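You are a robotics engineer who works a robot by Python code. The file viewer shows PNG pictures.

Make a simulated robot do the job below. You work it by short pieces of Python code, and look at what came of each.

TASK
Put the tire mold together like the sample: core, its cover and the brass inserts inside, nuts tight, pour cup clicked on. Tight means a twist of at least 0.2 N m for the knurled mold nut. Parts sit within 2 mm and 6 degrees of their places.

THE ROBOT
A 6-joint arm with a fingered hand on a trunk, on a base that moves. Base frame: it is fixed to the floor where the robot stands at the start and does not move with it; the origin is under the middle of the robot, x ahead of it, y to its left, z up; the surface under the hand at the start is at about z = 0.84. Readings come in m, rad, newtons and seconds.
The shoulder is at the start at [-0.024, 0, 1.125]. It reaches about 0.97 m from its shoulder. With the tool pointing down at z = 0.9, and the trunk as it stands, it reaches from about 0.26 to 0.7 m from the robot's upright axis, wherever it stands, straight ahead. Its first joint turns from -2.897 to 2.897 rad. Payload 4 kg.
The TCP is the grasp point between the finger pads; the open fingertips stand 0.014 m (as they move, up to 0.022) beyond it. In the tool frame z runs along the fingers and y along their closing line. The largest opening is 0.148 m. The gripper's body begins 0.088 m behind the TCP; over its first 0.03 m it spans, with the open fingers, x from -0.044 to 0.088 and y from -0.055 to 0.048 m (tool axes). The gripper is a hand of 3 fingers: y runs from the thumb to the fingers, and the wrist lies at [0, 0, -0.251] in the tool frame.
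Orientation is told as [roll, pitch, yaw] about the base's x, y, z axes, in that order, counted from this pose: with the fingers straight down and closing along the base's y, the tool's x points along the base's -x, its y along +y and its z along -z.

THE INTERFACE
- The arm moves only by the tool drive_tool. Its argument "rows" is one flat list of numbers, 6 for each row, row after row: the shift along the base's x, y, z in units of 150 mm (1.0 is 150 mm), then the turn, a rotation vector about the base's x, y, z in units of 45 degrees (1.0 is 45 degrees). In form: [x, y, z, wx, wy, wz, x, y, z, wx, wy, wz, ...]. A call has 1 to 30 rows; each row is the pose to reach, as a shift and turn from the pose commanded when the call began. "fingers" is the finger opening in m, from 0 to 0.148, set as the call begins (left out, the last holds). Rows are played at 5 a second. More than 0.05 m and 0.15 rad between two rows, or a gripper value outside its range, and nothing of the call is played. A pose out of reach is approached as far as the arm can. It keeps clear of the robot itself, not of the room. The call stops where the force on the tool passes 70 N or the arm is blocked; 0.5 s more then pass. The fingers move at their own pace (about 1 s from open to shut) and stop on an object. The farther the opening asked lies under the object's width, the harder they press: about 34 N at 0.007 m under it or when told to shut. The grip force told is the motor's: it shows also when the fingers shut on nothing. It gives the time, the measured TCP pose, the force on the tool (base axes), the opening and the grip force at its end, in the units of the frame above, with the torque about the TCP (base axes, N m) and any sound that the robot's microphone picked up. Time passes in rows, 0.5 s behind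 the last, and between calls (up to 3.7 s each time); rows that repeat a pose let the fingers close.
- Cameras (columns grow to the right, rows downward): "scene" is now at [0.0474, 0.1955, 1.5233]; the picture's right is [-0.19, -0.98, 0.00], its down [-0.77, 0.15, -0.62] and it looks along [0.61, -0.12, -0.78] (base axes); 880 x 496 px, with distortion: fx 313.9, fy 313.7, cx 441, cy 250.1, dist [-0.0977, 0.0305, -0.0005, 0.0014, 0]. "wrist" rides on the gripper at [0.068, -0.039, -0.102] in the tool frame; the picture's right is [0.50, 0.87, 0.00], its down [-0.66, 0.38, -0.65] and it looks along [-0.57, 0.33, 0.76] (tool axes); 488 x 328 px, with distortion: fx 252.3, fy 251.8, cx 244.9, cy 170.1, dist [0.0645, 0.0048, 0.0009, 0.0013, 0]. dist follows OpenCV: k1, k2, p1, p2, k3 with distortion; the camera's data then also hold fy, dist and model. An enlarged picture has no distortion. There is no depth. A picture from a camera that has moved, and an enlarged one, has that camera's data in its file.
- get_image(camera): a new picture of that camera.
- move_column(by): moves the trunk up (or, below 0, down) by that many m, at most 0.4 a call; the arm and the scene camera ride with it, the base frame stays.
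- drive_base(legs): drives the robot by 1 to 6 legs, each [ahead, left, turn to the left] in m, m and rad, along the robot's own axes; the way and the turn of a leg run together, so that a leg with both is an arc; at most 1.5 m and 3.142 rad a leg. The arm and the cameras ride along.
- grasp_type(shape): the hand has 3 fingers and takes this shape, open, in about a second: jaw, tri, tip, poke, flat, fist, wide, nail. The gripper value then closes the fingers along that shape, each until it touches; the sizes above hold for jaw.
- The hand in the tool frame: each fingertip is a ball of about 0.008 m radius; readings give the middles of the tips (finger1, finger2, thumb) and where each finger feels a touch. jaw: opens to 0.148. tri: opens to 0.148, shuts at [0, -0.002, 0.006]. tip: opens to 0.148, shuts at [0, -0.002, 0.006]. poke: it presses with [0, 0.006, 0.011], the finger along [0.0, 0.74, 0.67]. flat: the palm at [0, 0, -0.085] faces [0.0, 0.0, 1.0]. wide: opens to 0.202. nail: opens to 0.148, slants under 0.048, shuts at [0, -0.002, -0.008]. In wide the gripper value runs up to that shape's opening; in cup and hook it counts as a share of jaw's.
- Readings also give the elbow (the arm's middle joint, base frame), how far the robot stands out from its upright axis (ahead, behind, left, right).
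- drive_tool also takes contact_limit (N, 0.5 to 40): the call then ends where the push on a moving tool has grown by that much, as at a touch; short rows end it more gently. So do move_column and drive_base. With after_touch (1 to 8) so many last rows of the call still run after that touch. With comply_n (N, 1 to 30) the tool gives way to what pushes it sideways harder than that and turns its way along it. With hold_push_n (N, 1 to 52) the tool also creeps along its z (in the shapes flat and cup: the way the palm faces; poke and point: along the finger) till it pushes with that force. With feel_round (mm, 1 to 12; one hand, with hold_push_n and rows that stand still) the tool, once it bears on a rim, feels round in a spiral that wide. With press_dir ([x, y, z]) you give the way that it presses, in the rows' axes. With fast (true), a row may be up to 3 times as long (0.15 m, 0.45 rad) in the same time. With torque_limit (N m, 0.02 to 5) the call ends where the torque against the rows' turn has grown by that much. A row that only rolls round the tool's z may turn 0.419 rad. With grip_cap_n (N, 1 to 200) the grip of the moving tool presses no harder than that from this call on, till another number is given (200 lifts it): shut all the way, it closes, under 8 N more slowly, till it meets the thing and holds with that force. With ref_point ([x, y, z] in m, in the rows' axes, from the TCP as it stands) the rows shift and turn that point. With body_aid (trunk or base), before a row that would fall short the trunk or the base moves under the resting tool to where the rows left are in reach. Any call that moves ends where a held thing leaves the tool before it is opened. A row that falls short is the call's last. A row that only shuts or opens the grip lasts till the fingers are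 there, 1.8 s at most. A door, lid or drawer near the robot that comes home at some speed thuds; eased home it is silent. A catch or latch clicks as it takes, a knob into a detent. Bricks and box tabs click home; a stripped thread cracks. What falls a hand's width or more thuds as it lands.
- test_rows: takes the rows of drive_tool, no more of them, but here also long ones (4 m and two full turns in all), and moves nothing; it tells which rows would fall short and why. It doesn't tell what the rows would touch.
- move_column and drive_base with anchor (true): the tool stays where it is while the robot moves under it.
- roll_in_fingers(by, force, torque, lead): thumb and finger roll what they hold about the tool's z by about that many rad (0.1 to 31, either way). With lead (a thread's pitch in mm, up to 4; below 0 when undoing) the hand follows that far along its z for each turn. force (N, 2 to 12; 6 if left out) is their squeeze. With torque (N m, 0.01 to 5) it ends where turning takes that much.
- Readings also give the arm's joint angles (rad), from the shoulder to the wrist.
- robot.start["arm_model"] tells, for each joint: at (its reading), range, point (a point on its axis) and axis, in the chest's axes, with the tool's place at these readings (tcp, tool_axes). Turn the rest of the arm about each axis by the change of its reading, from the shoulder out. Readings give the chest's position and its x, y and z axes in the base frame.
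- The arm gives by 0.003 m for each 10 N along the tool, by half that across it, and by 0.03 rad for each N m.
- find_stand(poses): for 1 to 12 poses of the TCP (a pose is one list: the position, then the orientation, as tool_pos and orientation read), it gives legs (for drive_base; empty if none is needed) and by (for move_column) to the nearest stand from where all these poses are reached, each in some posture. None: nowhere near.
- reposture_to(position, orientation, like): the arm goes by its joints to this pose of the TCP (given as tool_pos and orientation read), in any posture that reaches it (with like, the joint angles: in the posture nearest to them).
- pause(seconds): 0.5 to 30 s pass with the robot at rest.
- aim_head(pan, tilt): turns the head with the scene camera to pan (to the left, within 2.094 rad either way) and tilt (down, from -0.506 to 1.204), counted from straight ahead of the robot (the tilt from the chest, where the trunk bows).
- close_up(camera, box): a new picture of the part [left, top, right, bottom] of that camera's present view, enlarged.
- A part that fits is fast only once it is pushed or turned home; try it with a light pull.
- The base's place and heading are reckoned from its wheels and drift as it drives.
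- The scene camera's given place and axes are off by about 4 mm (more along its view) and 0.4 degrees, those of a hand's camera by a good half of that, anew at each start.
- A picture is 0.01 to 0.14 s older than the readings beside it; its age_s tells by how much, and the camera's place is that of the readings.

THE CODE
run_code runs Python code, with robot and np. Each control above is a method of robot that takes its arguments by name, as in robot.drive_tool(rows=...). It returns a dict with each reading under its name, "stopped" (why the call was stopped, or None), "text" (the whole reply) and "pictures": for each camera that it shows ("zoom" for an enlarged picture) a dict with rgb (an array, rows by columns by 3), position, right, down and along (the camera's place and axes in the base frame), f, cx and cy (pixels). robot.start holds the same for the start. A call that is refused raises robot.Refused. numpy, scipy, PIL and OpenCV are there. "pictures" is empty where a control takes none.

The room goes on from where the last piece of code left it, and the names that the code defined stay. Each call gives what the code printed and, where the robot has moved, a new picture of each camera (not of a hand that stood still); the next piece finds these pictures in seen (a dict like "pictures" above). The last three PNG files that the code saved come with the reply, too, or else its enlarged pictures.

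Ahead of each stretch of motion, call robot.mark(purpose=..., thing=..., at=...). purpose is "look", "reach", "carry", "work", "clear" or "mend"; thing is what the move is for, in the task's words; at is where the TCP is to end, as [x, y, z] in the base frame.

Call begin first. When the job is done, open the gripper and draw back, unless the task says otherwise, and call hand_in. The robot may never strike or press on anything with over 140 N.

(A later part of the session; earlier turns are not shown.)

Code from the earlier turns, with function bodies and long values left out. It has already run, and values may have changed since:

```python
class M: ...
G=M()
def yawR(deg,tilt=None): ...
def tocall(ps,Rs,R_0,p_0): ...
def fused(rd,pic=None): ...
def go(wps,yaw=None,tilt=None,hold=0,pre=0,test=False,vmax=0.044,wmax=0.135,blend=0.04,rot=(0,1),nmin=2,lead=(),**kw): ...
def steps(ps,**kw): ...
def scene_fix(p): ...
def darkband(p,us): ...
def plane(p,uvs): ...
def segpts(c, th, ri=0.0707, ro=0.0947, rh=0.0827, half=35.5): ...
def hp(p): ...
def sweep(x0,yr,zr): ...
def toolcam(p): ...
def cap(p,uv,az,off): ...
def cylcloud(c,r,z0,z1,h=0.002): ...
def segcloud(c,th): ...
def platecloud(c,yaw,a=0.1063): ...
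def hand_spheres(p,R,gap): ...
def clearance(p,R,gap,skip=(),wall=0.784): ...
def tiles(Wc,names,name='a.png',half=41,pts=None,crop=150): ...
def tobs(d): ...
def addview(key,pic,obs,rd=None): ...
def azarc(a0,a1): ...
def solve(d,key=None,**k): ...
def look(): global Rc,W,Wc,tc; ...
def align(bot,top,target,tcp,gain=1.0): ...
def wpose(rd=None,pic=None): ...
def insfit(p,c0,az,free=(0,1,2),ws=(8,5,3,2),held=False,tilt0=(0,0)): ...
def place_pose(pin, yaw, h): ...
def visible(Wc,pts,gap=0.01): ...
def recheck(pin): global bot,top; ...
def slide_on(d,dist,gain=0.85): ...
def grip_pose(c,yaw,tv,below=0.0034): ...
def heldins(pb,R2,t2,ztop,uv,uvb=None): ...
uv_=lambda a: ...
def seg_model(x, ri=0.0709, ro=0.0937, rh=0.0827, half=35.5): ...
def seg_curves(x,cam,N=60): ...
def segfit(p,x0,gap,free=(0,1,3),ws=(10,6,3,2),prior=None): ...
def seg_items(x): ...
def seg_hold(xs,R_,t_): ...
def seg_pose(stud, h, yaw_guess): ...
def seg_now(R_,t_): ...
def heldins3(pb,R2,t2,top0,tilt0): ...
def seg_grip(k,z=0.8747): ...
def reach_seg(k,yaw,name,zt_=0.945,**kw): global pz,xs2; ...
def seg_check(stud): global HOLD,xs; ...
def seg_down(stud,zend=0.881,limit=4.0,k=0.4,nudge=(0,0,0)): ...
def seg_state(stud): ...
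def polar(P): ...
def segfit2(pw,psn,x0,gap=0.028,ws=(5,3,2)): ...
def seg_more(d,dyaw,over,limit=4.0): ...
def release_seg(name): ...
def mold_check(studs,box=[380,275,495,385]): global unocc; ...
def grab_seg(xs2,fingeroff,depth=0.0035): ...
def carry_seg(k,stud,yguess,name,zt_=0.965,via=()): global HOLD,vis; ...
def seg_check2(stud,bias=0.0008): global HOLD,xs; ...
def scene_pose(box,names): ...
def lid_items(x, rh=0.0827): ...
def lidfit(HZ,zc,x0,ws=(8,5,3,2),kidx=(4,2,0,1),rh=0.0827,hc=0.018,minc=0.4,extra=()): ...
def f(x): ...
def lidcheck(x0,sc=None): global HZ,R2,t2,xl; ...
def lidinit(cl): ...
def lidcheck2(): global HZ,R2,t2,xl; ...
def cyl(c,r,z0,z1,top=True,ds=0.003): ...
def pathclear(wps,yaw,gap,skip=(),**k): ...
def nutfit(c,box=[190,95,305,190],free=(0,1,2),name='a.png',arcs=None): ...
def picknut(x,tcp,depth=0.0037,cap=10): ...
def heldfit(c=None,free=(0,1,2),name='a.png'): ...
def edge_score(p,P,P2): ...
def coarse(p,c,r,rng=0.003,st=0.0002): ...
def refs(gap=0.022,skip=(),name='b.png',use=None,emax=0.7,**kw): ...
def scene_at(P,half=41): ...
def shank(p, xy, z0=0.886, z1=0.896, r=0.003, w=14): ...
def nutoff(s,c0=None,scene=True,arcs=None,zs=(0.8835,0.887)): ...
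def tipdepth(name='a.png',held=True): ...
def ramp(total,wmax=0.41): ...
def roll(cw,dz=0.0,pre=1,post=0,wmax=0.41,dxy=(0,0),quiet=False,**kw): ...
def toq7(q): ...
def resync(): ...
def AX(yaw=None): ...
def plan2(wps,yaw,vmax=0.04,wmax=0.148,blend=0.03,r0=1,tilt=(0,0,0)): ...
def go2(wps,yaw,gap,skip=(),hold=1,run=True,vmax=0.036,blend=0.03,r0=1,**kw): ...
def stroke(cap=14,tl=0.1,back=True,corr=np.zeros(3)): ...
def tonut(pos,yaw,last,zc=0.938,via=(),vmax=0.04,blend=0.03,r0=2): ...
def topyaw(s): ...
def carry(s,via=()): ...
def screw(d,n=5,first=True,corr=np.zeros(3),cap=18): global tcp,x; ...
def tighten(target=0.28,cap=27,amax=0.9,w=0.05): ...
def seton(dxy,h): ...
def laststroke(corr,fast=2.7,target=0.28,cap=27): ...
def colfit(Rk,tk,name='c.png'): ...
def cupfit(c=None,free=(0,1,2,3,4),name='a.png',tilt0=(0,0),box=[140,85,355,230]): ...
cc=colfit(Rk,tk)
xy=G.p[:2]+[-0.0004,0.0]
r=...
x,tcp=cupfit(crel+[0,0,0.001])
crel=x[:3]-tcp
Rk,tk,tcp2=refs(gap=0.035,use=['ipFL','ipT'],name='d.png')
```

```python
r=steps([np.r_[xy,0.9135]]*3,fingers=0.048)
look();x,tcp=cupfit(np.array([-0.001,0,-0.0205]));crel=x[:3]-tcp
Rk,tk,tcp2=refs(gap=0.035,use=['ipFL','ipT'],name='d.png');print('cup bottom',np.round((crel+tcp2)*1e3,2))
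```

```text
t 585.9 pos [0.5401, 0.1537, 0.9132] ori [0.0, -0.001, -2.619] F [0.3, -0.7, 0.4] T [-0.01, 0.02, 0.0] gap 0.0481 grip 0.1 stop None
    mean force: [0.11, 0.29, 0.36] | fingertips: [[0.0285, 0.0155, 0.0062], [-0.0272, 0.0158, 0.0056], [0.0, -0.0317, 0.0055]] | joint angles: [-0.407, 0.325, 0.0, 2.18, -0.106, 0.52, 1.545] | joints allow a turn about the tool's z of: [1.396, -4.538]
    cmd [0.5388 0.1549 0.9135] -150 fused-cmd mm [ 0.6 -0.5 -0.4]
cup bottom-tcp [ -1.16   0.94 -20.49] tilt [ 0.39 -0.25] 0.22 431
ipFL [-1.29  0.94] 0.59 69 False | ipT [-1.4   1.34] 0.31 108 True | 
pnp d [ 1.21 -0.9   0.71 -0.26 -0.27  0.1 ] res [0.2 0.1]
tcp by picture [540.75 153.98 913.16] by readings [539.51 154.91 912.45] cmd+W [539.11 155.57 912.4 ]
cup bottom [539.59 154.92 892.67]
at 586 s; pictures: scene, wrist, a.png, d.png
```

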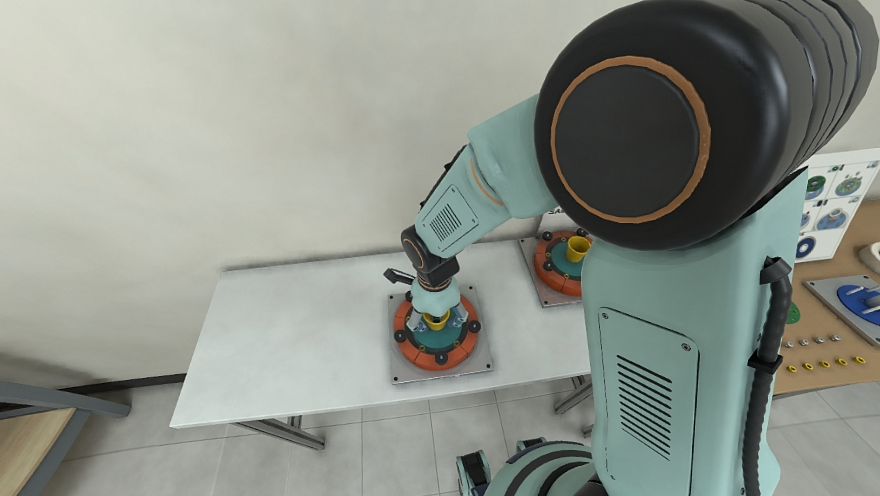

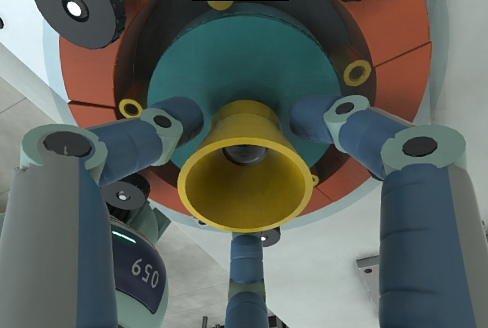

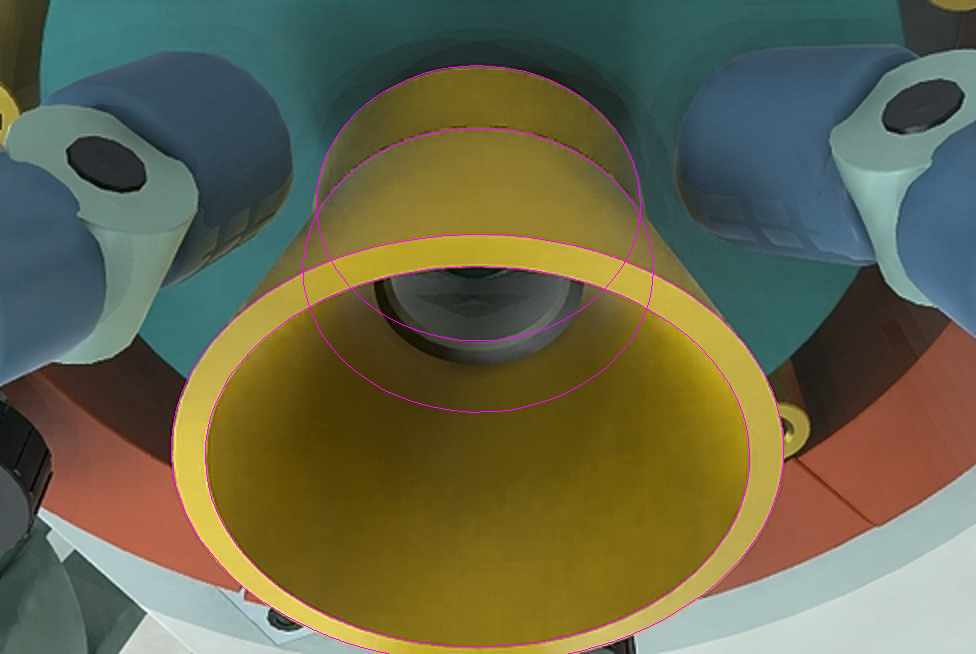

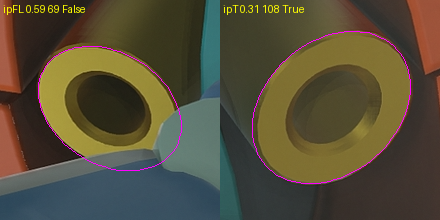

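```python
robot.mark(purpose='work',thing='pour cup',at=[0.5388,0.1554,0.919])
r=go([G.p+[-0.0001,0.0005,0.0105]],nmin=3,fingers=0.051)
r=steps([G.p]*2,fingers=0.0,grip_cap_n=24)
z0=G.p[2];xy=G.p[:2].copy()
r=steps([np.r_[xy,z0-0.001*i] for i in range(1,16)]+[np.r_[xy,z0-0.015]]*2,contact_limit=32);print('sank',(z0-fused(r)[0][2])*1e3)
look();x,tcp=cupfit(np.array([-0.001,0,-0.026]));crel=x[:3]-tcp
Rk,tk,tcp2=refs(gap=0.035,use=['ipFL','ipT'],name='d.png');print('cup bottom',np.round((crel+tcp2)*1e3,2))
```

```text
t 586.8 pos [0.5385, 0.1539, 0.9252] ori [0.0, 0.0, -2.619] F [0.4, 0.3, -0.2] T [-0.02, 0.04, -0.02] gap 0.0515 grip 0.0 stop None
    fingertips: [[0.0293, 0.0172, 0.0062], [-0.029, 0.0177, 0.0054], [0.0003, -0.0346, 0.0057]] | joint angles: [-0.41, 0.297, 0.0, 2.178, -0.103, 0.546, 1.541] | joints allow a turn about the tool's z of: [1.396, -4.538]
    cmd [0.5387 0.1554 0.924 ] -150 n 3 fused-cmd mm [ 0.  -0.6  0.9]
t 588.1 pos [0.5384, 0.154, 0.9247] ori [0.0, 0.0, -2.619] F [0.0, 0.2, -0.9] T [-0.02, -0.02, 0.03] gap 0.0424 grip 24.4 stop None
    mean force: [-0.08, -0.03, -0.16] | fingertips: [[0.0223, 0.0135, 0.0049], [-0.0244, 0.0133, 0.0043], [0.0007, -0.0283, 0.0047]] | touch: [[0.0182, 0.011, 0.0036], [-0.0199, 0.0107, 0.0045], [-0.0004, -0.023, 0.0047]] | joint angles: [-0.41, 0.298, 0.0, 2.178, -0.103, 0.546, 1.541] | joints allow a turn about the tool's z of: [1.396, -4.538]
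    cmd [0.5387 0.1554 0.924 ] -150 fused-cmd mm [-0.1 -0.6  0.5]
t 591.7 pos [0.539, 0.1539, 0.9199] ori [0.0, 0.004, -2.62] F [-1.6, -0.8, 28.0] T [-0.01, 0.09, -0.02] gap 0.0441 grip 24.5 stop None
    mean force: [-1.44, -1.58, 26.99] | fingertips: [[0.0229, 0.0142, 0.0039], [-0.0244, 0.0136, 0.004], [0.0001, -0.0266, 0.0038]] | touch: [[0.019, 0.0106, 0.0037], [-0.0204, 0.0124, 0.0033], [0.0005, -0.0226, 0.0026]] | joint angles: [-0.408, 0.314, 0.0, 2.178, -0.103, 0.529, 1.541] | joints allow a turn about the tool's z of: [1.396, -4.538] | heard: snap
    cmd [0.5387 0.1554 0.909 ] -150 fused-cmd mm [-0.5 -1.9  9.9]
sank 5.132996020158931
cup bottom-tcp [ -0.69   0.22 -27.28] tilt [ 0.35 -0.28] 0.21 473
ipFL [-1.44 -0.35] 0.19 99 True | ipT [-1.8 -0.1] 0.29 110 True | 
pnp d [ 1.65  0.39  0.48 -0.02 -0.49 -0.22] res [-0.1 -0.3  0.3  0.2]
tcp by picture [540.04 154.41 918.42] by readings [538.36 154.02 917.95] cmd+W [539.01 156.07 907.9 ]
cup bottom [539.35 154.63 891.14]
at 592 s; pictures: scene, wrist, a.png, d.png
```

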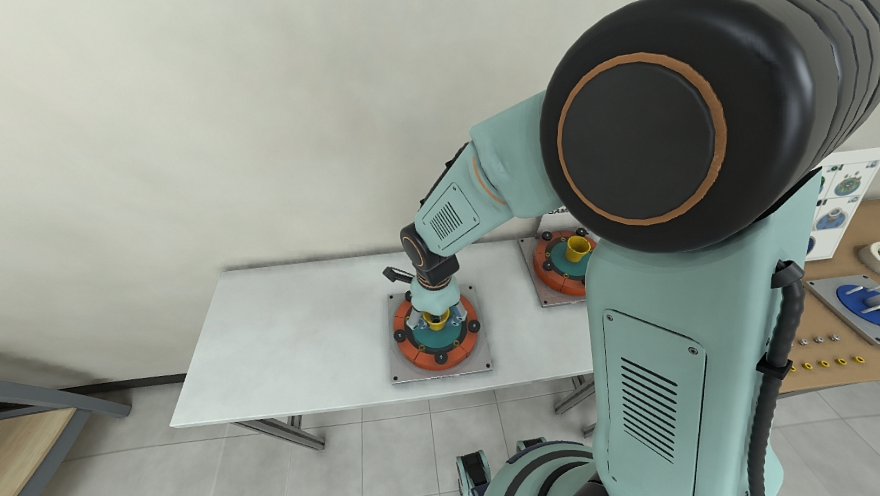

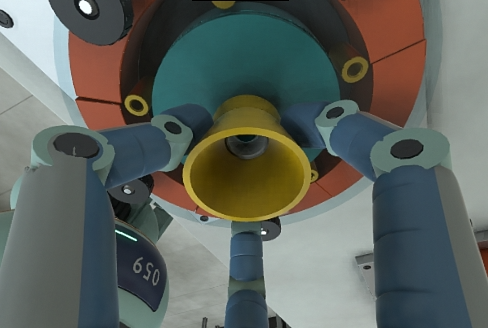

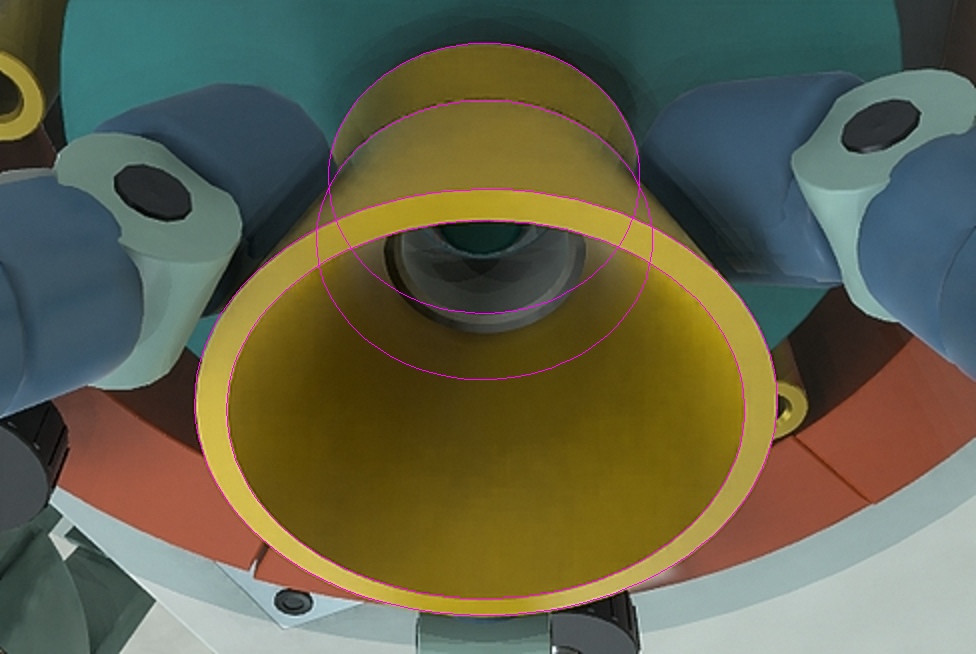

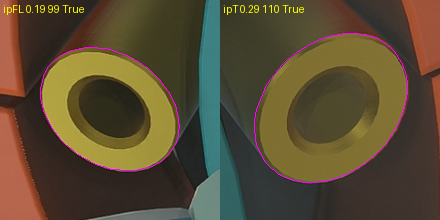

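```python
def mf(r):
    return float(r['mean force'][2]) if 'mean force' in r else float(r['ft_force'][2])
r=steps([np.r_[xy,z_] for z_ in(0.9125,0.916,0.9185,0.9203,0.9203,0.9203,0.9203)]);F=mf(r);print('F',F)
for i in range(3):
    if F<-1.5 or 'pop' in r['text']: break
    dz=float(np.clip((F+2.0)/3200,0.0003,0.0015))
    r=steps([np.r_[xy,G.p[2]+dz]]*4);F=mf(r);print('dz',dz,'F',F)
look();x,tcp=cupfit(crel-[0,0,0.001]);crel=x[:3]-tcp
Rk,tk,tcp2=refs(gap=0.035,use=['ipFL','ipT'],name='d.png');print('cup bottom',np.round((crel+tcp2)*1e3,2))
```

```text
t 593.2 pos [0.5383, 0.155, 0.921] ori [0.0, -0.002, -2.619] F [-1.2, -3.3, 0.3] T [-0.02, 0.04, 0.03] gap 0.0434 grip 23.9 stop None
    mean force: [-0.01, -3.12, 0.27] | fingertips: [[0.0233, 0.014, 0.0048], [-0.0239, 0.0146, 0.0051], [0.0001, -0.0266, 0.0038]] | touch: [[0.0191, 0.0119, 0.0039], [-0.0196, 0.0124, 0.0044], [-0.0001, -0.0214, 0.0029]] | joint angles: [-0.41, 0.309, 0.0, 2.176, -0.105, 0.539, 1.545] | joints allow a turn about the tool's z of: [1.396, -4.538]
    cmd [0.5387 0.1554 0.9203] -150 fused-cmd mm [-0.6 -0.4  0.3]
F 0.27
t 594.6 pos [0.5383, 0.1549, 0.9213] ori [0.0, -0.002, -2.619] F [-1.6, -2.2, -0.1] T [-0.01, 0.0, 0.02] gap 0.043 grip 23.9 stop None
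    mean force: [-0.21, -1.41, -0.32] | fingertips: [[0.0233, 0.014, 0.0048], [-0.0239, 0.0146, 0.0051], [0.0003, -0.027, 0.0054]] | touch: [[0.019, 0.012, 0.0045], [-0.0205, 0.0119, 0.0042], [0.0004, -0.0222, 0.0033]] | joint angles: [-0.408, 0.307, 0.0, 2.178, -0.103, 0.539, 1.543] | joints allow a turn about the tool's z of: [1.396, -4.538]
    cmd [0.5387 0.1554 0.921 ] -150 fused-cmd mm [-0.8 -0.8 -0.1]
dz 0.000709375 F -0.32
t 595.5 pos [0.5383, 0.1549, 0.9215] ori [0.0, -0.002, -2.619] F [0.4, -3.3, 0.2] T [-0.02, 0.0, 0.04] gap 0.0432 grip 23.4 stop None
    mean force: [-0.2, -3.19, -0.02] | fingertips: [[0.0233, 0.014, 0.0048], [-0.0239, 0.0146, 0.0051], [0.0003, -0.027, 0.0054]] | touch: [[0.0194, 0.0123, 0.0034], [-0.0202, 0.0114, 0.0035], [-0.0006, -0.0211, 0.0043]] | joint angles: [-0.41, 0.307, 0.0, 2.176, -0.105, 0.541, 1.543] | joints allow a turn about the tool's z of: [1.396, -4.538]
    cmd [0.5387 0.1554 0.9215] -150 fused-cmd mm [-0.5 -0.4 -0.4]
dz 0.000525 F -0.02
t 596.4 pos [0.5383, 0.1549, 0.9214] ori [0.0, -0.002, -2.619] F [-0.8, -3.6, -0.1] T [0.0, 0.03, 0.02] gap 0.0432 grip 23.9 stop None
    mean force: [-0.21, -3.43, 0.08] | fingertips: [[0.0233, 0.014, 0.0048], [-0.0239, 0.0146, 0.0051], [0.0003, -0.027, 0.0054]] | touch: [[0.0189, 0.0116, 0.0043], [-0.0194, 0.0118, 0.004], [0.0001, -0.0218, 0.005]] | joint angles: [-0.41, 0.307, 0.0, 2.176, -0.105, 0.541, 1.543] | joints allow a turn about the tool's z of: [1.396, -4.538]
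    cmd [0.5387 0.1554 0.9222] -150 fused-cmd mm [-0.5 -0.4 -1. ]
dz 0.0006187499999999999 F 0.08
cup bottom-tcp [ -0.75   0.04 -29.32] tilt [ 0.36 -0.28] 0.22 475
ipFL [-1.65  0.55] 0.21 98 True | ipT [-1.9   0.77] 0.33 110 True | 
pnp d [ 1.76 -0.5   0.36 -0.21 -0.55 -0.2 ] res [-0.  -0.3  0.3  0.3]
tcp by picture [540.1  154.66 920.53] by readings [538.3  155.18 920.18] cmd+W [539.01 156.07 921.05]
cup bottom [539.35 154.7  891.21]
at 596 s; pictures: scene, wrist, a.png, d.png
```

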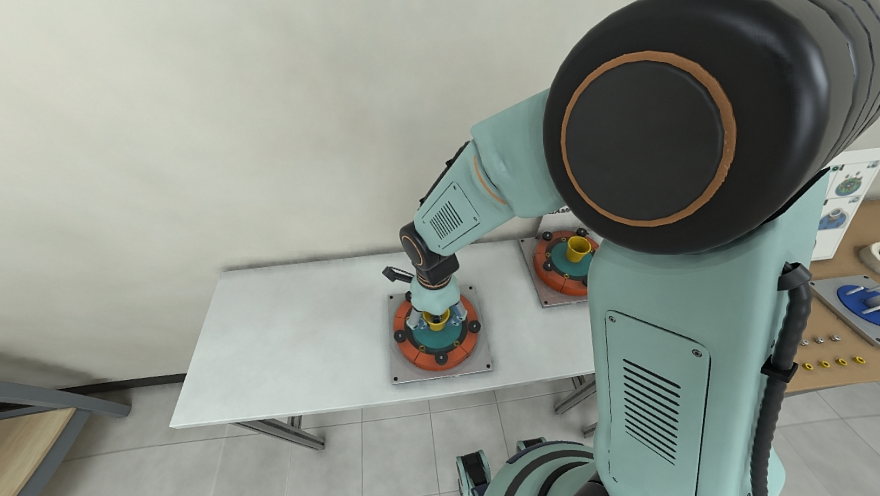

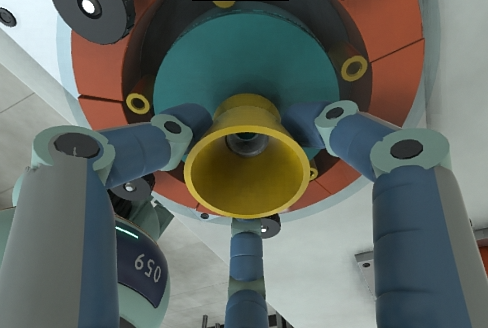

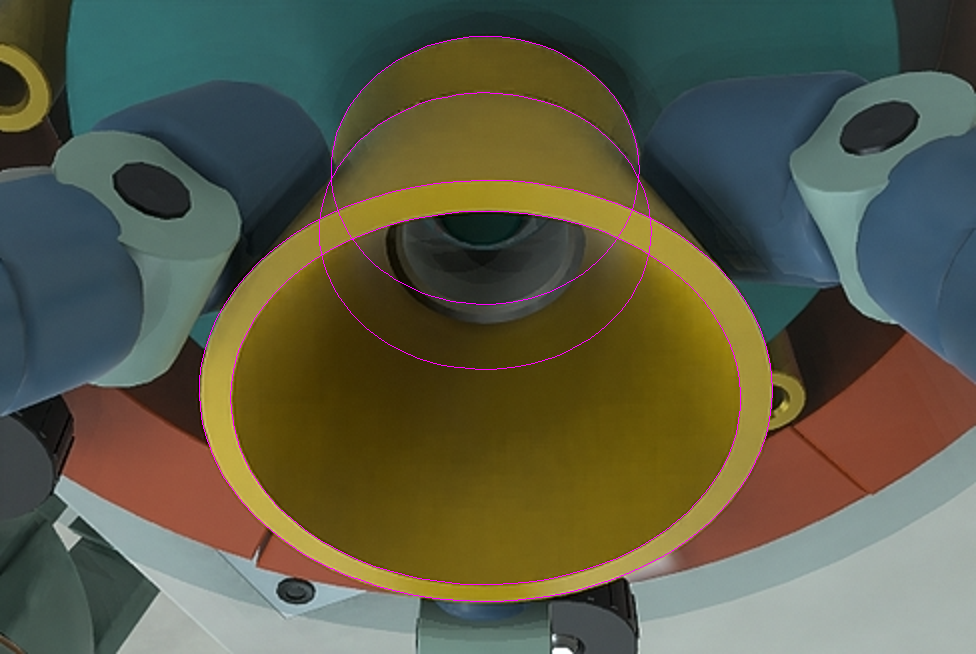

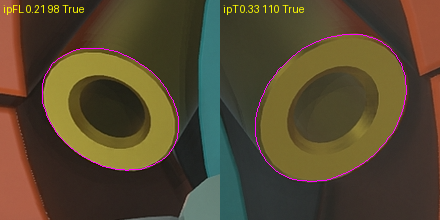

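```python
for i in range(6):
    dz=0.0008 if i==0 else 0.0005
    r=steps([np.r_[xy,G.p[2]+dz]]*3);F=mf(r);print('F',F)
    if F<-1.8 or 'pop' in r['text']: break
look();x,tcp=cupfit(crel);crel=x[:3]-tcp
Rk,tk,tcp2=refs(gap=0.035,use=['ipFL','ipT'],name='d.png');print('cup bottom',np.round((crel+tcp2)*1e3,2))
```

```text
t 597.1 pos [0.5387, 0.155, 0.9244] ori [0.002, -0.002, -2.619] F [-1.2, -3.0, -0.8] T [-0.03, 0.02, -0.01] gap 0.0432 grip 23.8 stop None
    mean force: [-0.38, -2.19, 0.46] | fingertips: [[0.0233, 0.014, 0.0048], [-0.0239, 0.0146, 0.0051], [0.0003, -0.027, 0.0054]] | touch: [[0.0186, 0.0121, 0.0035], [-0.02, 0.0126, 0.0043], [-0.0001, -0.0225, 0.0039]] | joint angles: [-0.412, 0.3, 0.0, 2.176, -0.105, 0.546, 1.545] | joints allow a turn about the tool's z of: [1.396, -4.538] | heard: pop
    cmd [0.5387 0.1554 0.923 ] -150 fused-cmd mm [-0.4 -0.1  1.1]
F 0.46
cup bottom-tcp [ -0.74  -0.01 -29.06] tilt [ 0.12 -0.36] 0.21 475
ipFL [-1.48  0.71] 0.2 98 True | ipT [-1.72  0.98] 0.31 109 True | 
pnp d [ 1.58 -0.68  0.38 -0.28 -0.59 -0.38] res [-0.  -0.5  0.3  0.4]
tcp by picture [540.24 155.2  923.49] by readings [538.63 155.89 923.11] cmd+W [539.01 156.07 921.85]
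cup bottom [539.5  155.19 894.42]
at 597 s; pictures: scene, wrist, a.png, d.png
```

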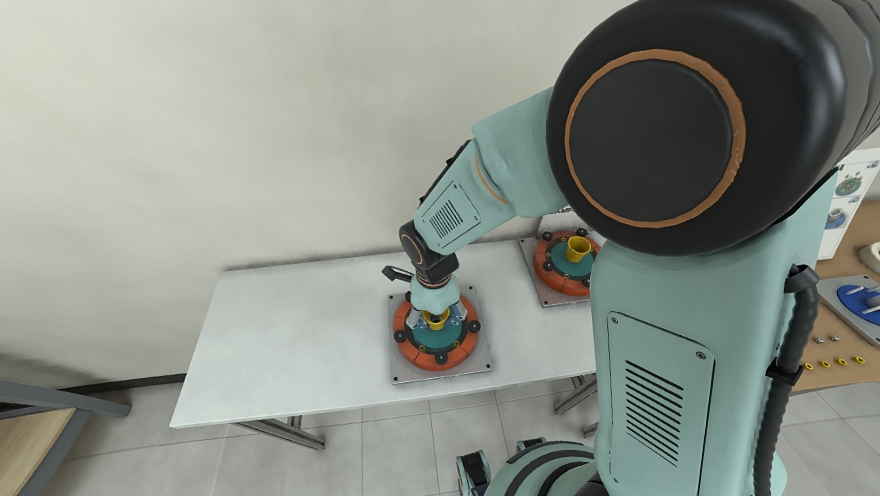

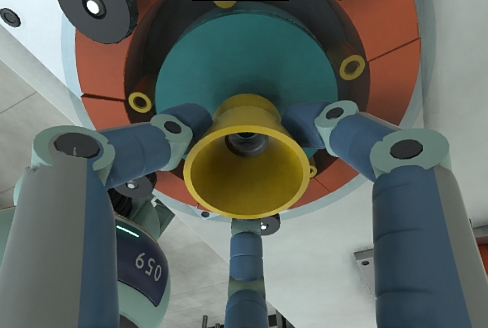

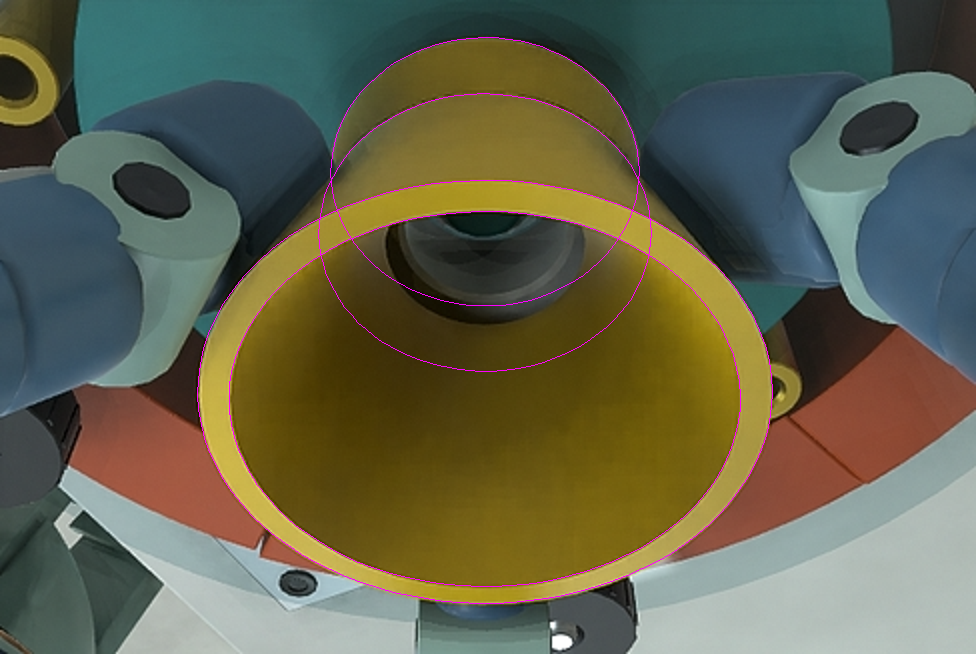

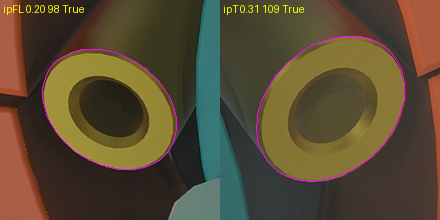

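```python
robot.mark(purpose='mend',thing='pour cup',at=[0.5384,0.1549,0.920])
xy=G.p[:2]+[-0.0002,-0.0005]
r=steps([np.r_[xy,z_] for z_ in(0.9265,0.931,0.9345,0.936,0.936)],fingers=0.0,grip_cap_n=7)
look();x,tcp=cupfit(crel);crel=x[:3]-tcp
Rk,tk,tcp2=refs(gap=0.035,use=['ipFL','ipT'],name='d.png');print('cup bottom',np.round((crel+tcp2)*1e3,2))
```

```text
t 598.8 pos [0.5379, 0.1544, 0.9371] ori [0.0, 0.0, -2.619] F [0.2, 0.4, -1.0] T [-0.02, 0.0, 0.01] gap 0.0428 grip 7.3 stop None
    fingertips: [[0.0245, 0.0139, 0.0047], [-0.025, 0.0142, 0.0063], [-0.0004, -0.0297, 0.0055]] | touch: [[0.0188, 0.0113, 0.004], [-0.0201, 0.0108, 0.0038], [-0.0001, -0.0236, 0.0049]] | joint angles: [-0.412, 0.269, 0.0, 2.171, -0.098, 0.581, 1.538] | joints allow a turn about the tool's z of: [1.396, -4.538]
    cmd [0.5385 0.1549 0.936 ] -150 fused-cmd mm [-0.6 -0.1  1.1]
cup bottom-tcp [ -0.91   0.89 -30.  ] tilt [ 0.14 -1.2 ] 0.2 470
ipFL [-1.4   0.23] 0.22 97 True | ipT [-1.74  0.42] 0.3 110 True | 
pnp d [ 1.57 -0.15  0.47 -0.11 -0.45 -0.06] res [-0.1 -0.2  0.3  0.1]
tcp by picture [539.74 154.87 936.89] by readings [538.13 155.03 936.43] cmd+W [538.81 155.57 934.9 ]
cup bottom [538.82 155.76 906.89]
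at 599 s; pictures: scene, wrist, a.png, d.png
```

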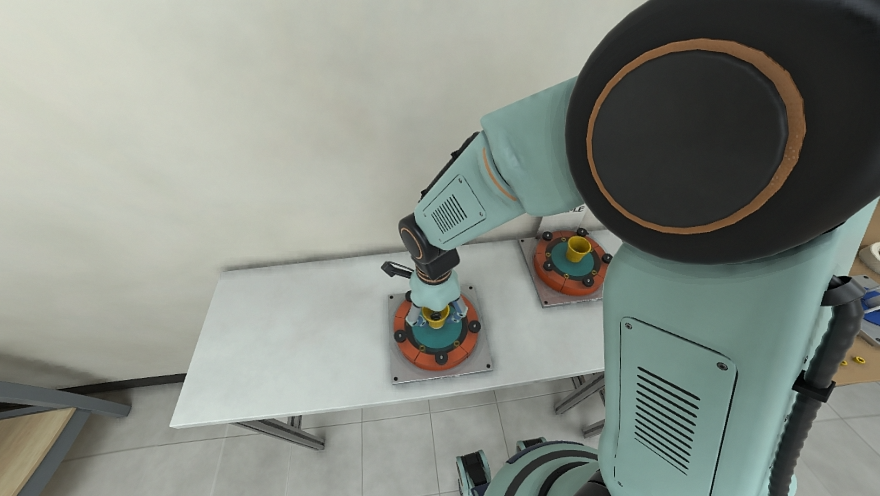

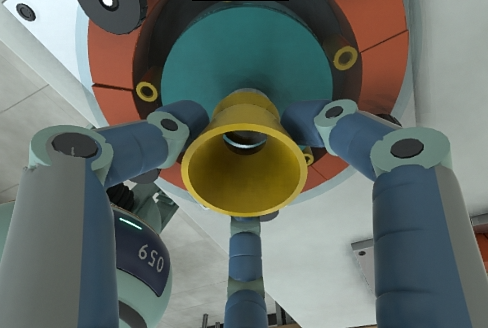

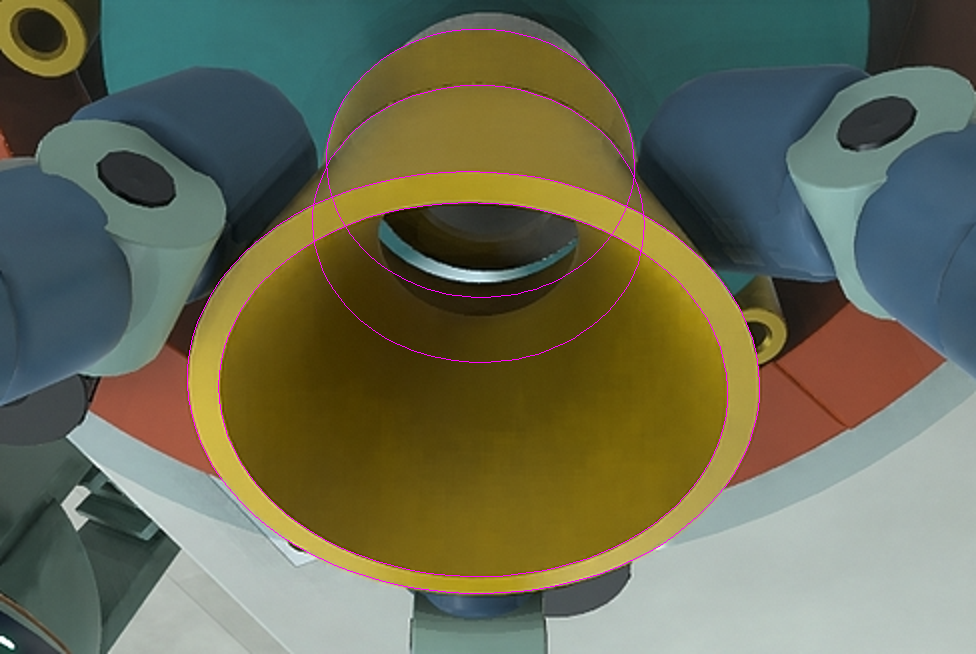

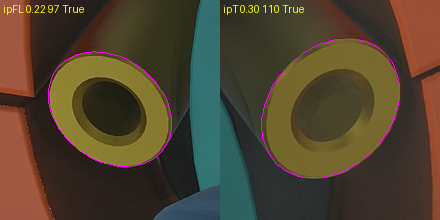

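```python
xy=G.p[:2]+[0.0007,-0.001]
r=steps([np.r_[xy,z_] for z_ in(0.9355,0.9345,0.9335,0.9322,0.931,0.929,0.927,0.9255,0.9242,0.9232,0.9224,0.9218,0.9218)],contact_limit=3)
look();x,tcp=cupfit(crel);crel=x[:3]-tcp
Rk,tk,tcp2=refs(gap=0.035,use=['ipFL','ipT'],name='d.png');print('cup bottom',np.round((crel+tcp2)*1e3,2))
```

```text
t 601.6 pos [0.5397, 0.1538, 0.9229] ori [0.0, -0.002, -2.619] F [-0.2, -0.1, 0.1] T [0.0, 0.04, 0.01] gap 0.0402 grip 6.9 stop None
    fingertips: [[0.0204, 0.0124, 0.0049], [-0.0231, 0.0117, 0.0051], [-0.0002, -0.0271, 0.0052]] | touch: [[0.0201, 0.0114, 0.0043], [-0.0213, 0.0113, 0.0035], [-0.0002, -0.0241, 0.0036]] | joint angles: [-0.407, 0.304, 0.0, 2.176, -0.103, 0.541, 1.539] | joints allow a turn about the tool's z of: [1.396, -4.538]
    cmd [0.5392 0.1539 0.9218] -150 fused-cmd mm [0.  0.2 0.7]
cup bottom-tcp [ -1.04   1.14 -29.06] tilt [-0.13 -0.61] 0.21 475
ipFL [-1.54  0.01] 0.25 93 True | ipT [-1.57  0.16] 0.31 108 True | 
pnp d [ 1.49 -0.04  0.11 -0.09 -0.51 -0.28] res [-0.  -0.4  0.2  0.3]
tcp by picture [540.64 153.95 921.73] by readings [539.11 153.99 921.63] cmd+W [539.51 154.57 920.7 ]
cup bottom [539.6  155.08 892.66]
at 602 s; pictures: scene, wrist, a.png, d.png
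```

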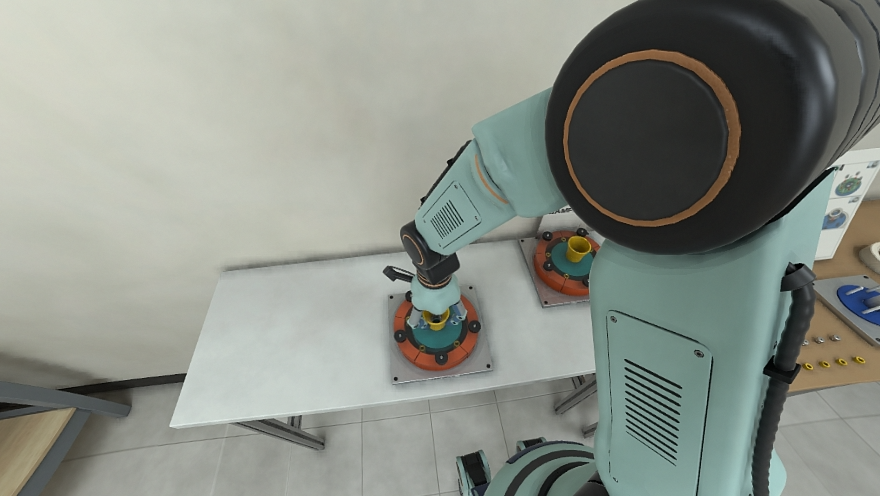

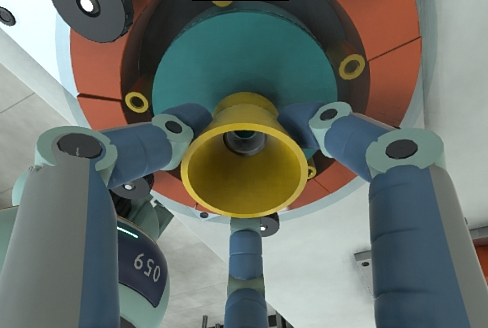

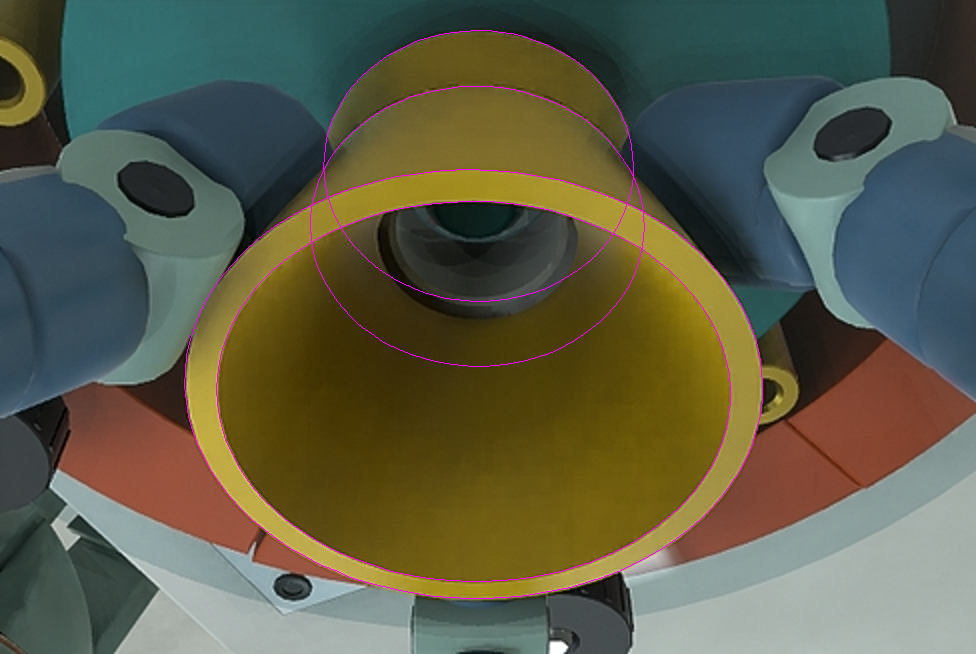

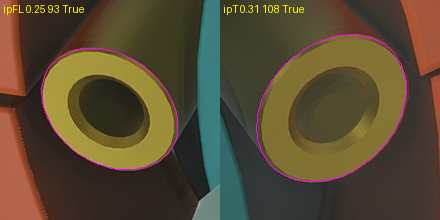

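```python
robot.mark(purpose='work',thing='pour cup',at=[0.5387,0.1547,0.920])
xy=np.array([0.5387,0.1547])
r=steps([np.r_[xy,0.9225],np.r_[xy,0.9235]],fingers=0.05)
r=steps([G.p]*2,fingers=0.0,grip_cap_n=26)
z0=G.p[2]
r=steps([np.r_[xy,z0-0.0012*i] for i in range(1,15)]+[np.r_[xy,z0-0.0168]]*3,contact_limit=40);print('sank',(z0-fused(r)[0][2])*1e3)
look();x,tcp=cupfit(np.array([-0.001,0,-0.026]));crel=x[:3]-tcp
Rk,tk,tcp2=refs(gap=0.035,use=['ipFL','ipT'],name='d.png');print('cup bottom',np.round((crel+tcp2)*1e3,2))
```

```text
t 602.5 pos [0.5382, 0.1545, 0.9254] ori [0.0, 0.0, -2.619] F [0.4, -0.6, -0.1] T [0.0, 0.02, -0.02] gap 0.0482 grip 0.1 stop None
    fingertips: [[0.0247, 0.0146, 0.0053], [-0.0265, 0.0152, 0.0051], [0.0, -0.0311, 0.0051]] | joint angles: [-0.41, 0.298, 0.0, 2.18, -0.103, 0.545, 1.543] | joints allow a turn about the tool's z of: [1.396, -4.538]
    cmd [0.5387 0.1547 0.9235] -150 fused-cmd mm [-1.3 -0.1  1. ]
t 603.4 pos [0.5383, 0.1545, 0.9252] ori [0.0, -0.002, -2.619] F [0.3, -0.4, -0.3] T [-0.02, -0.03, -0.01] gap 0.0415 grip 26.1 stop None
    mean force: [-0.19, -0.11, 1.09] | fingertips: [[0.0229, 0.0131, 0.0054], [-0.0241, 0.0129, 0.0053], [-0.0006, -0.0272, 0.0052]] | touch: [[0.0196, 0.011, 0.0035], [-0.0199, 0.0105, 0.004], [0.0008, -0.0217, 0.0035]] | joint angles: [-0.41, 0.3, 0.0, 2.18, -0.103, 0.545, 1.543] | joints allow a turn about the tool's z of: [1.396, -4.538]
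    cmd [0.5387 0.1547 0.9235] -150 fused-cmd mm [-1.4 -0.2  0.5]
t 606.9 pos [0.5386, 0.154, 0.9187] ori [0.0, 0.003, -2.616] F [-1.3, -0.3, 29.6] T [0.01, 0.06, 0.0] gap 0.0429 grip 25.9 stop None
    mean force: [-1.71, -0.67, 30.01] | fingertips: [[0.0223, 0.0124, 0.004], [-0.0233, 0.0127, 0.0031], [0.0001, -0.0264, 0.0045]] | touch: [[0.0191, 0.0111, 0.0031], [-0.0204, 0.0111, 0.003], [0.0006, -0.0214, 0.0024]] | joint angles: [-0.408, 0.314, 0.0, 2.18, -0.103, 0.525, 1.541] | joints allow a turn about the tool's z of: [1.396, -4.538] | heard: snap
    cmd [0.5387 0.1547 0.9067] -150 fused-cmd mm [-0.9  0.1 11.2]
sank 5.567824044779068
cup bottom-tcp [ -0.58   0.21 -26.4 ] tilt [ 0.34 -0.27] 0.21 473
ipFL [-1.76  0.32] 0.25 96 True | ipT [-2.    0.59] 0.32 111 True | 
pnp d [ 1.86 -0.3   0.37 -0.19 -0.64 -0.39] res [-0.1 -0.5  0.3  0.4]
tcp by picture [539.93 154.55 917.58] by readings [538.04 154.85 917.22] cmd+W [539.  155.4 905.6]
cup bottom [539.36 154.76 891.18]
at 607 s; pictures: scene, wrist, a.png, d.png
```

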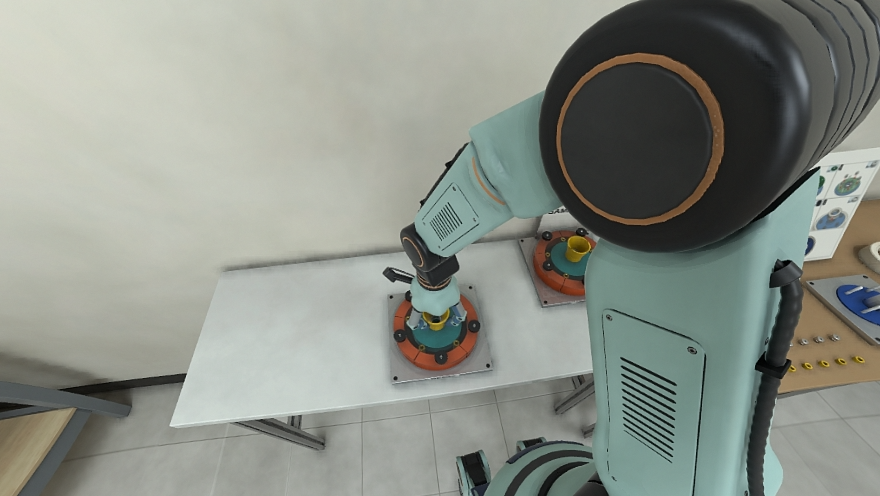

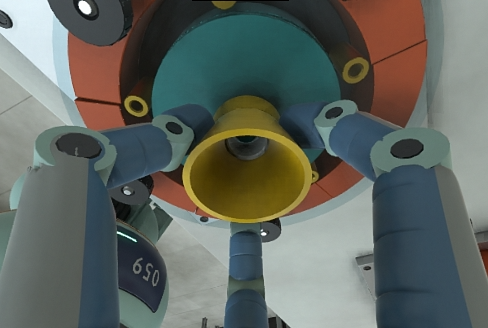

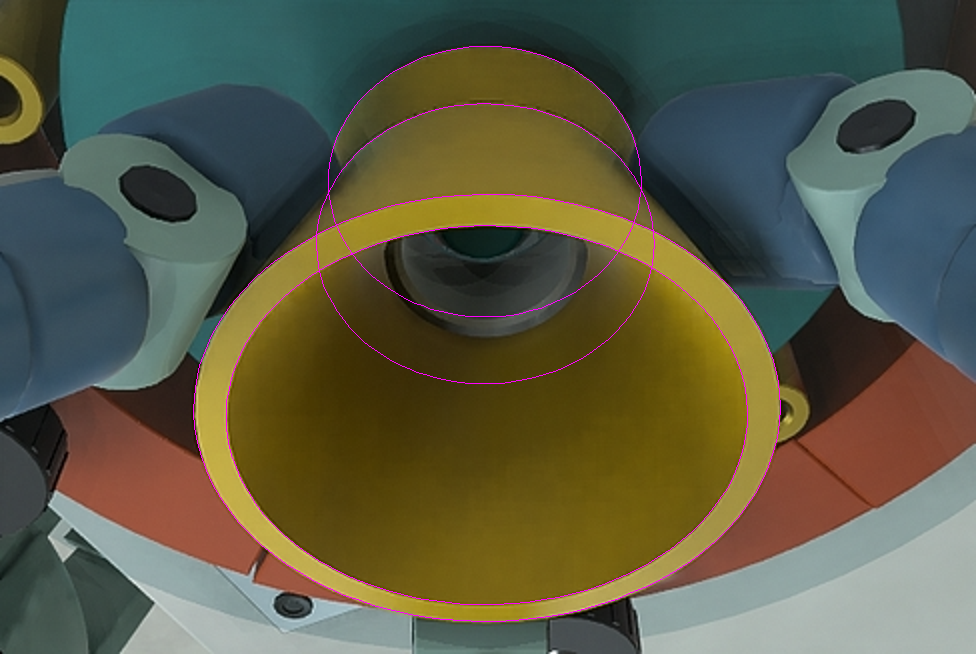

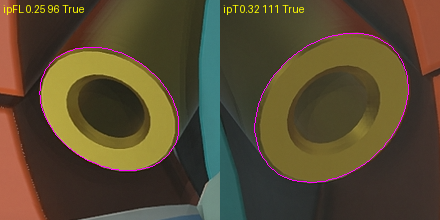

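```python
r=steps([np.r_[xy,z_] for z_ in(0.9092,0.9122,0.9148,0.9168,0.9182,0.9192,0.9200,0.9207,0.9207,0.9207,0.9207)]);print('F',mf(r))
look();x,tcp=cupfit(crel-[0,0,0.002]);crel=x[:3]-tcp
Rk,tk,tcp2=refs(gap=0.035,use=['ipFL','ipT'],name='d.png');print('cup bottom',np.round((crel+tcp2)*1e3,2))
```

```text
t 609.2 pos [0.5392, 0.1545, 0.9219] ori [0.0, 0.0, -2.619] F [0.5, 2.4, -0.1] T [0.03, 0.04, 0.01] gap 0.0425 grip 25.8 stop None
    mean force: [-0.3, 2.07, -0.09] | fingertips: [[0.0227, 0.0131, 0.0036], [-0.0224, 0.013, 0.0046], [0.0003, -0.0274, 0.0053]] | touch: [[0.0202, 0.0114, 0.0033], [-0.02, 0.0112, 0.0038], [0.0002, -0.0218, 0.004]] | joint angles: [-0.407, 0.307, 0.0, 2.18, -0.101, 0.534, 1.539] | joints allow a turn about the tool's z of: [1.396, -4.538]
    cmd [0.5387 0.1547 0.9207] -150 fused-cmd mm [-0.   0.1  0.3]
F -0.09
cup bottom-tcp [ -0.59   0.59 -28.42] tilt [ 0.4  -0.34] 0.19 475
ipFL [-1.2   1.03] 0.25 97 True | ipT [-1.28  1.03] 0.32 108 True | 
pnp d [ 1.2  -0.95  0.09 -0.21 -0.27  0.24] res [ 0.1  0.1  0.1 -0. ]
tcp by picture [539.96 154.2  919.68] by readings [538.71 155.19 919.59] cmd+W [539.  155.4 919.6]
cup bottom [539.37 154.79 891.26]
at 609 s; pictures: scene, wrist, a.png, d.png
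```

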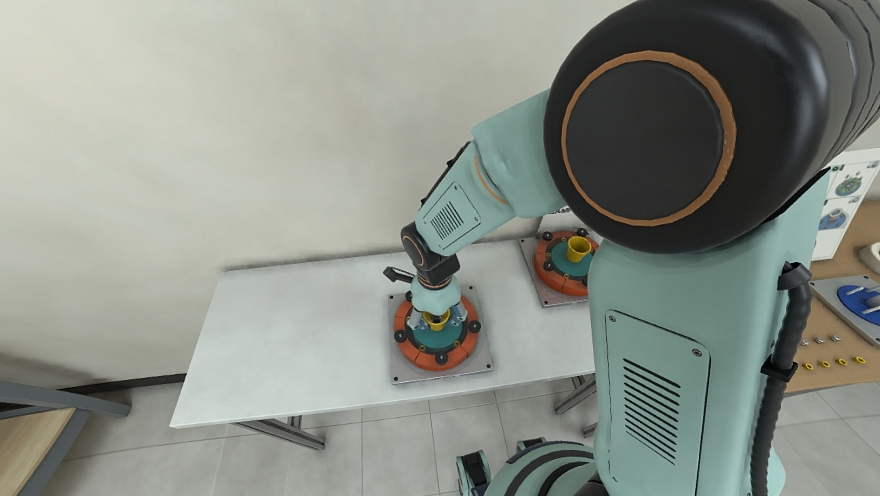

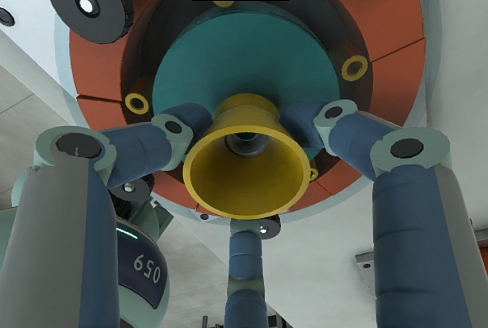

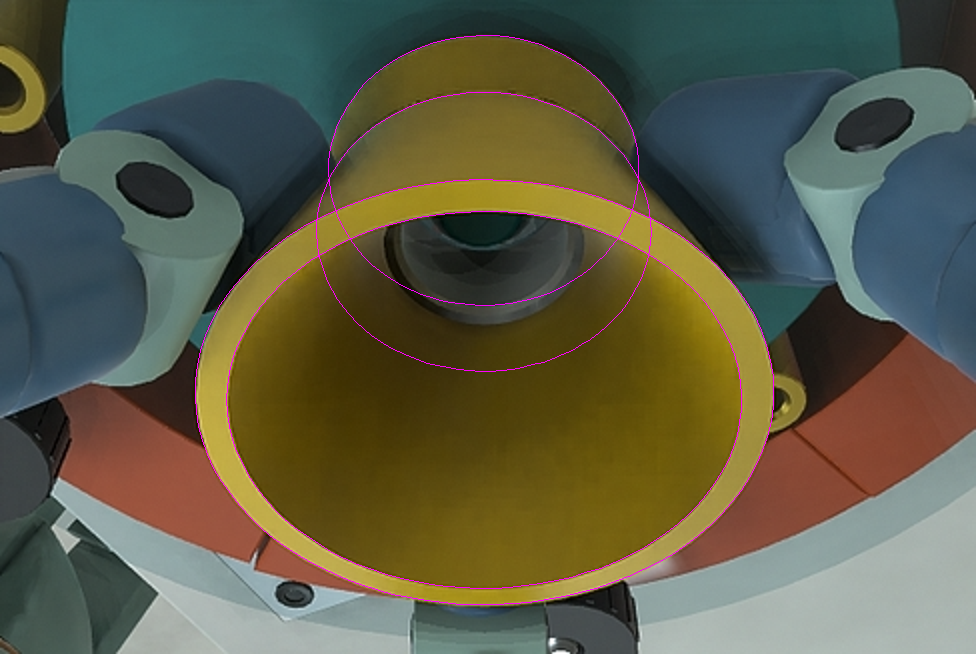

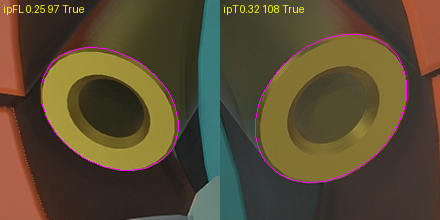

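```python
def qstep(p,n=3,**kw):
    rows=tocall([np.array(p,float)]*n,[yawR(G.yaw,G.tilt)]*n,yawR(G.yaw,G.tilt),G.p);r=robot.drive_tool(rows=rows,**kw);G.p=np.array(p,float);G.last=r
    print(r['time'],'cmd z',round(G.p[2],5),'fused z',round(fused(r)[0][2],5),'mean F',r.get('mean force'),'F',r['ft_force'],'grip',r['grip_force'],r.get('heard'));return r
xy=xy+[0,0.0002]
for i in range(8):
    r=qstep(np.r_[xy,G.p[2]+(0.0005 if i==0 else 0.00025)])
    if mf(r)<-1.2 or 'pop' in r['text']: break
look();x,tcp=cupfit(crel);crel=x[:3]-tcp
Rk,tk,tcp2=refs(gap=0.035,use=['ipFL','ipT'],name='d.png');print('cup bottom',np.round((crel+tcp2)*1e3,2))
```

```text
610.4 cmd z 0.9212 fused z 0.92115 mean F [-0.32, 0.88, 0.16] F [-0.4, 0.3, 0.0] grip 25.9 None
612.0 cmd z 0.92145 fused z 0.92163 mean F [-0.11, 0.27, -0.26] F [0.1, 0.0, 0.3] grip 26.1 pop
cup bottom-tcp [ -0.58   0.27 -28.26] tilt [ 0.23 -0.38] 0.21 473
ipFL [-0.82  0.61] 0.2 101 True | ipT [-1.58  0.97] 0.25 109 True | 
pnp d [ 1.35 -0.42  0.93 -0.2  -0.35 -0.07] res [-0.1 -0.1  0.3  0.2]
tcp by picture [540.46 154.54 921.4 ] by readings [539.07 154.99 920.47] cmd+W [539.   155.6  920.35]
cup bottom [539.88 154.81 893.14]
at 612 s; pictures: scene, wrist, a.png, d.png
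```

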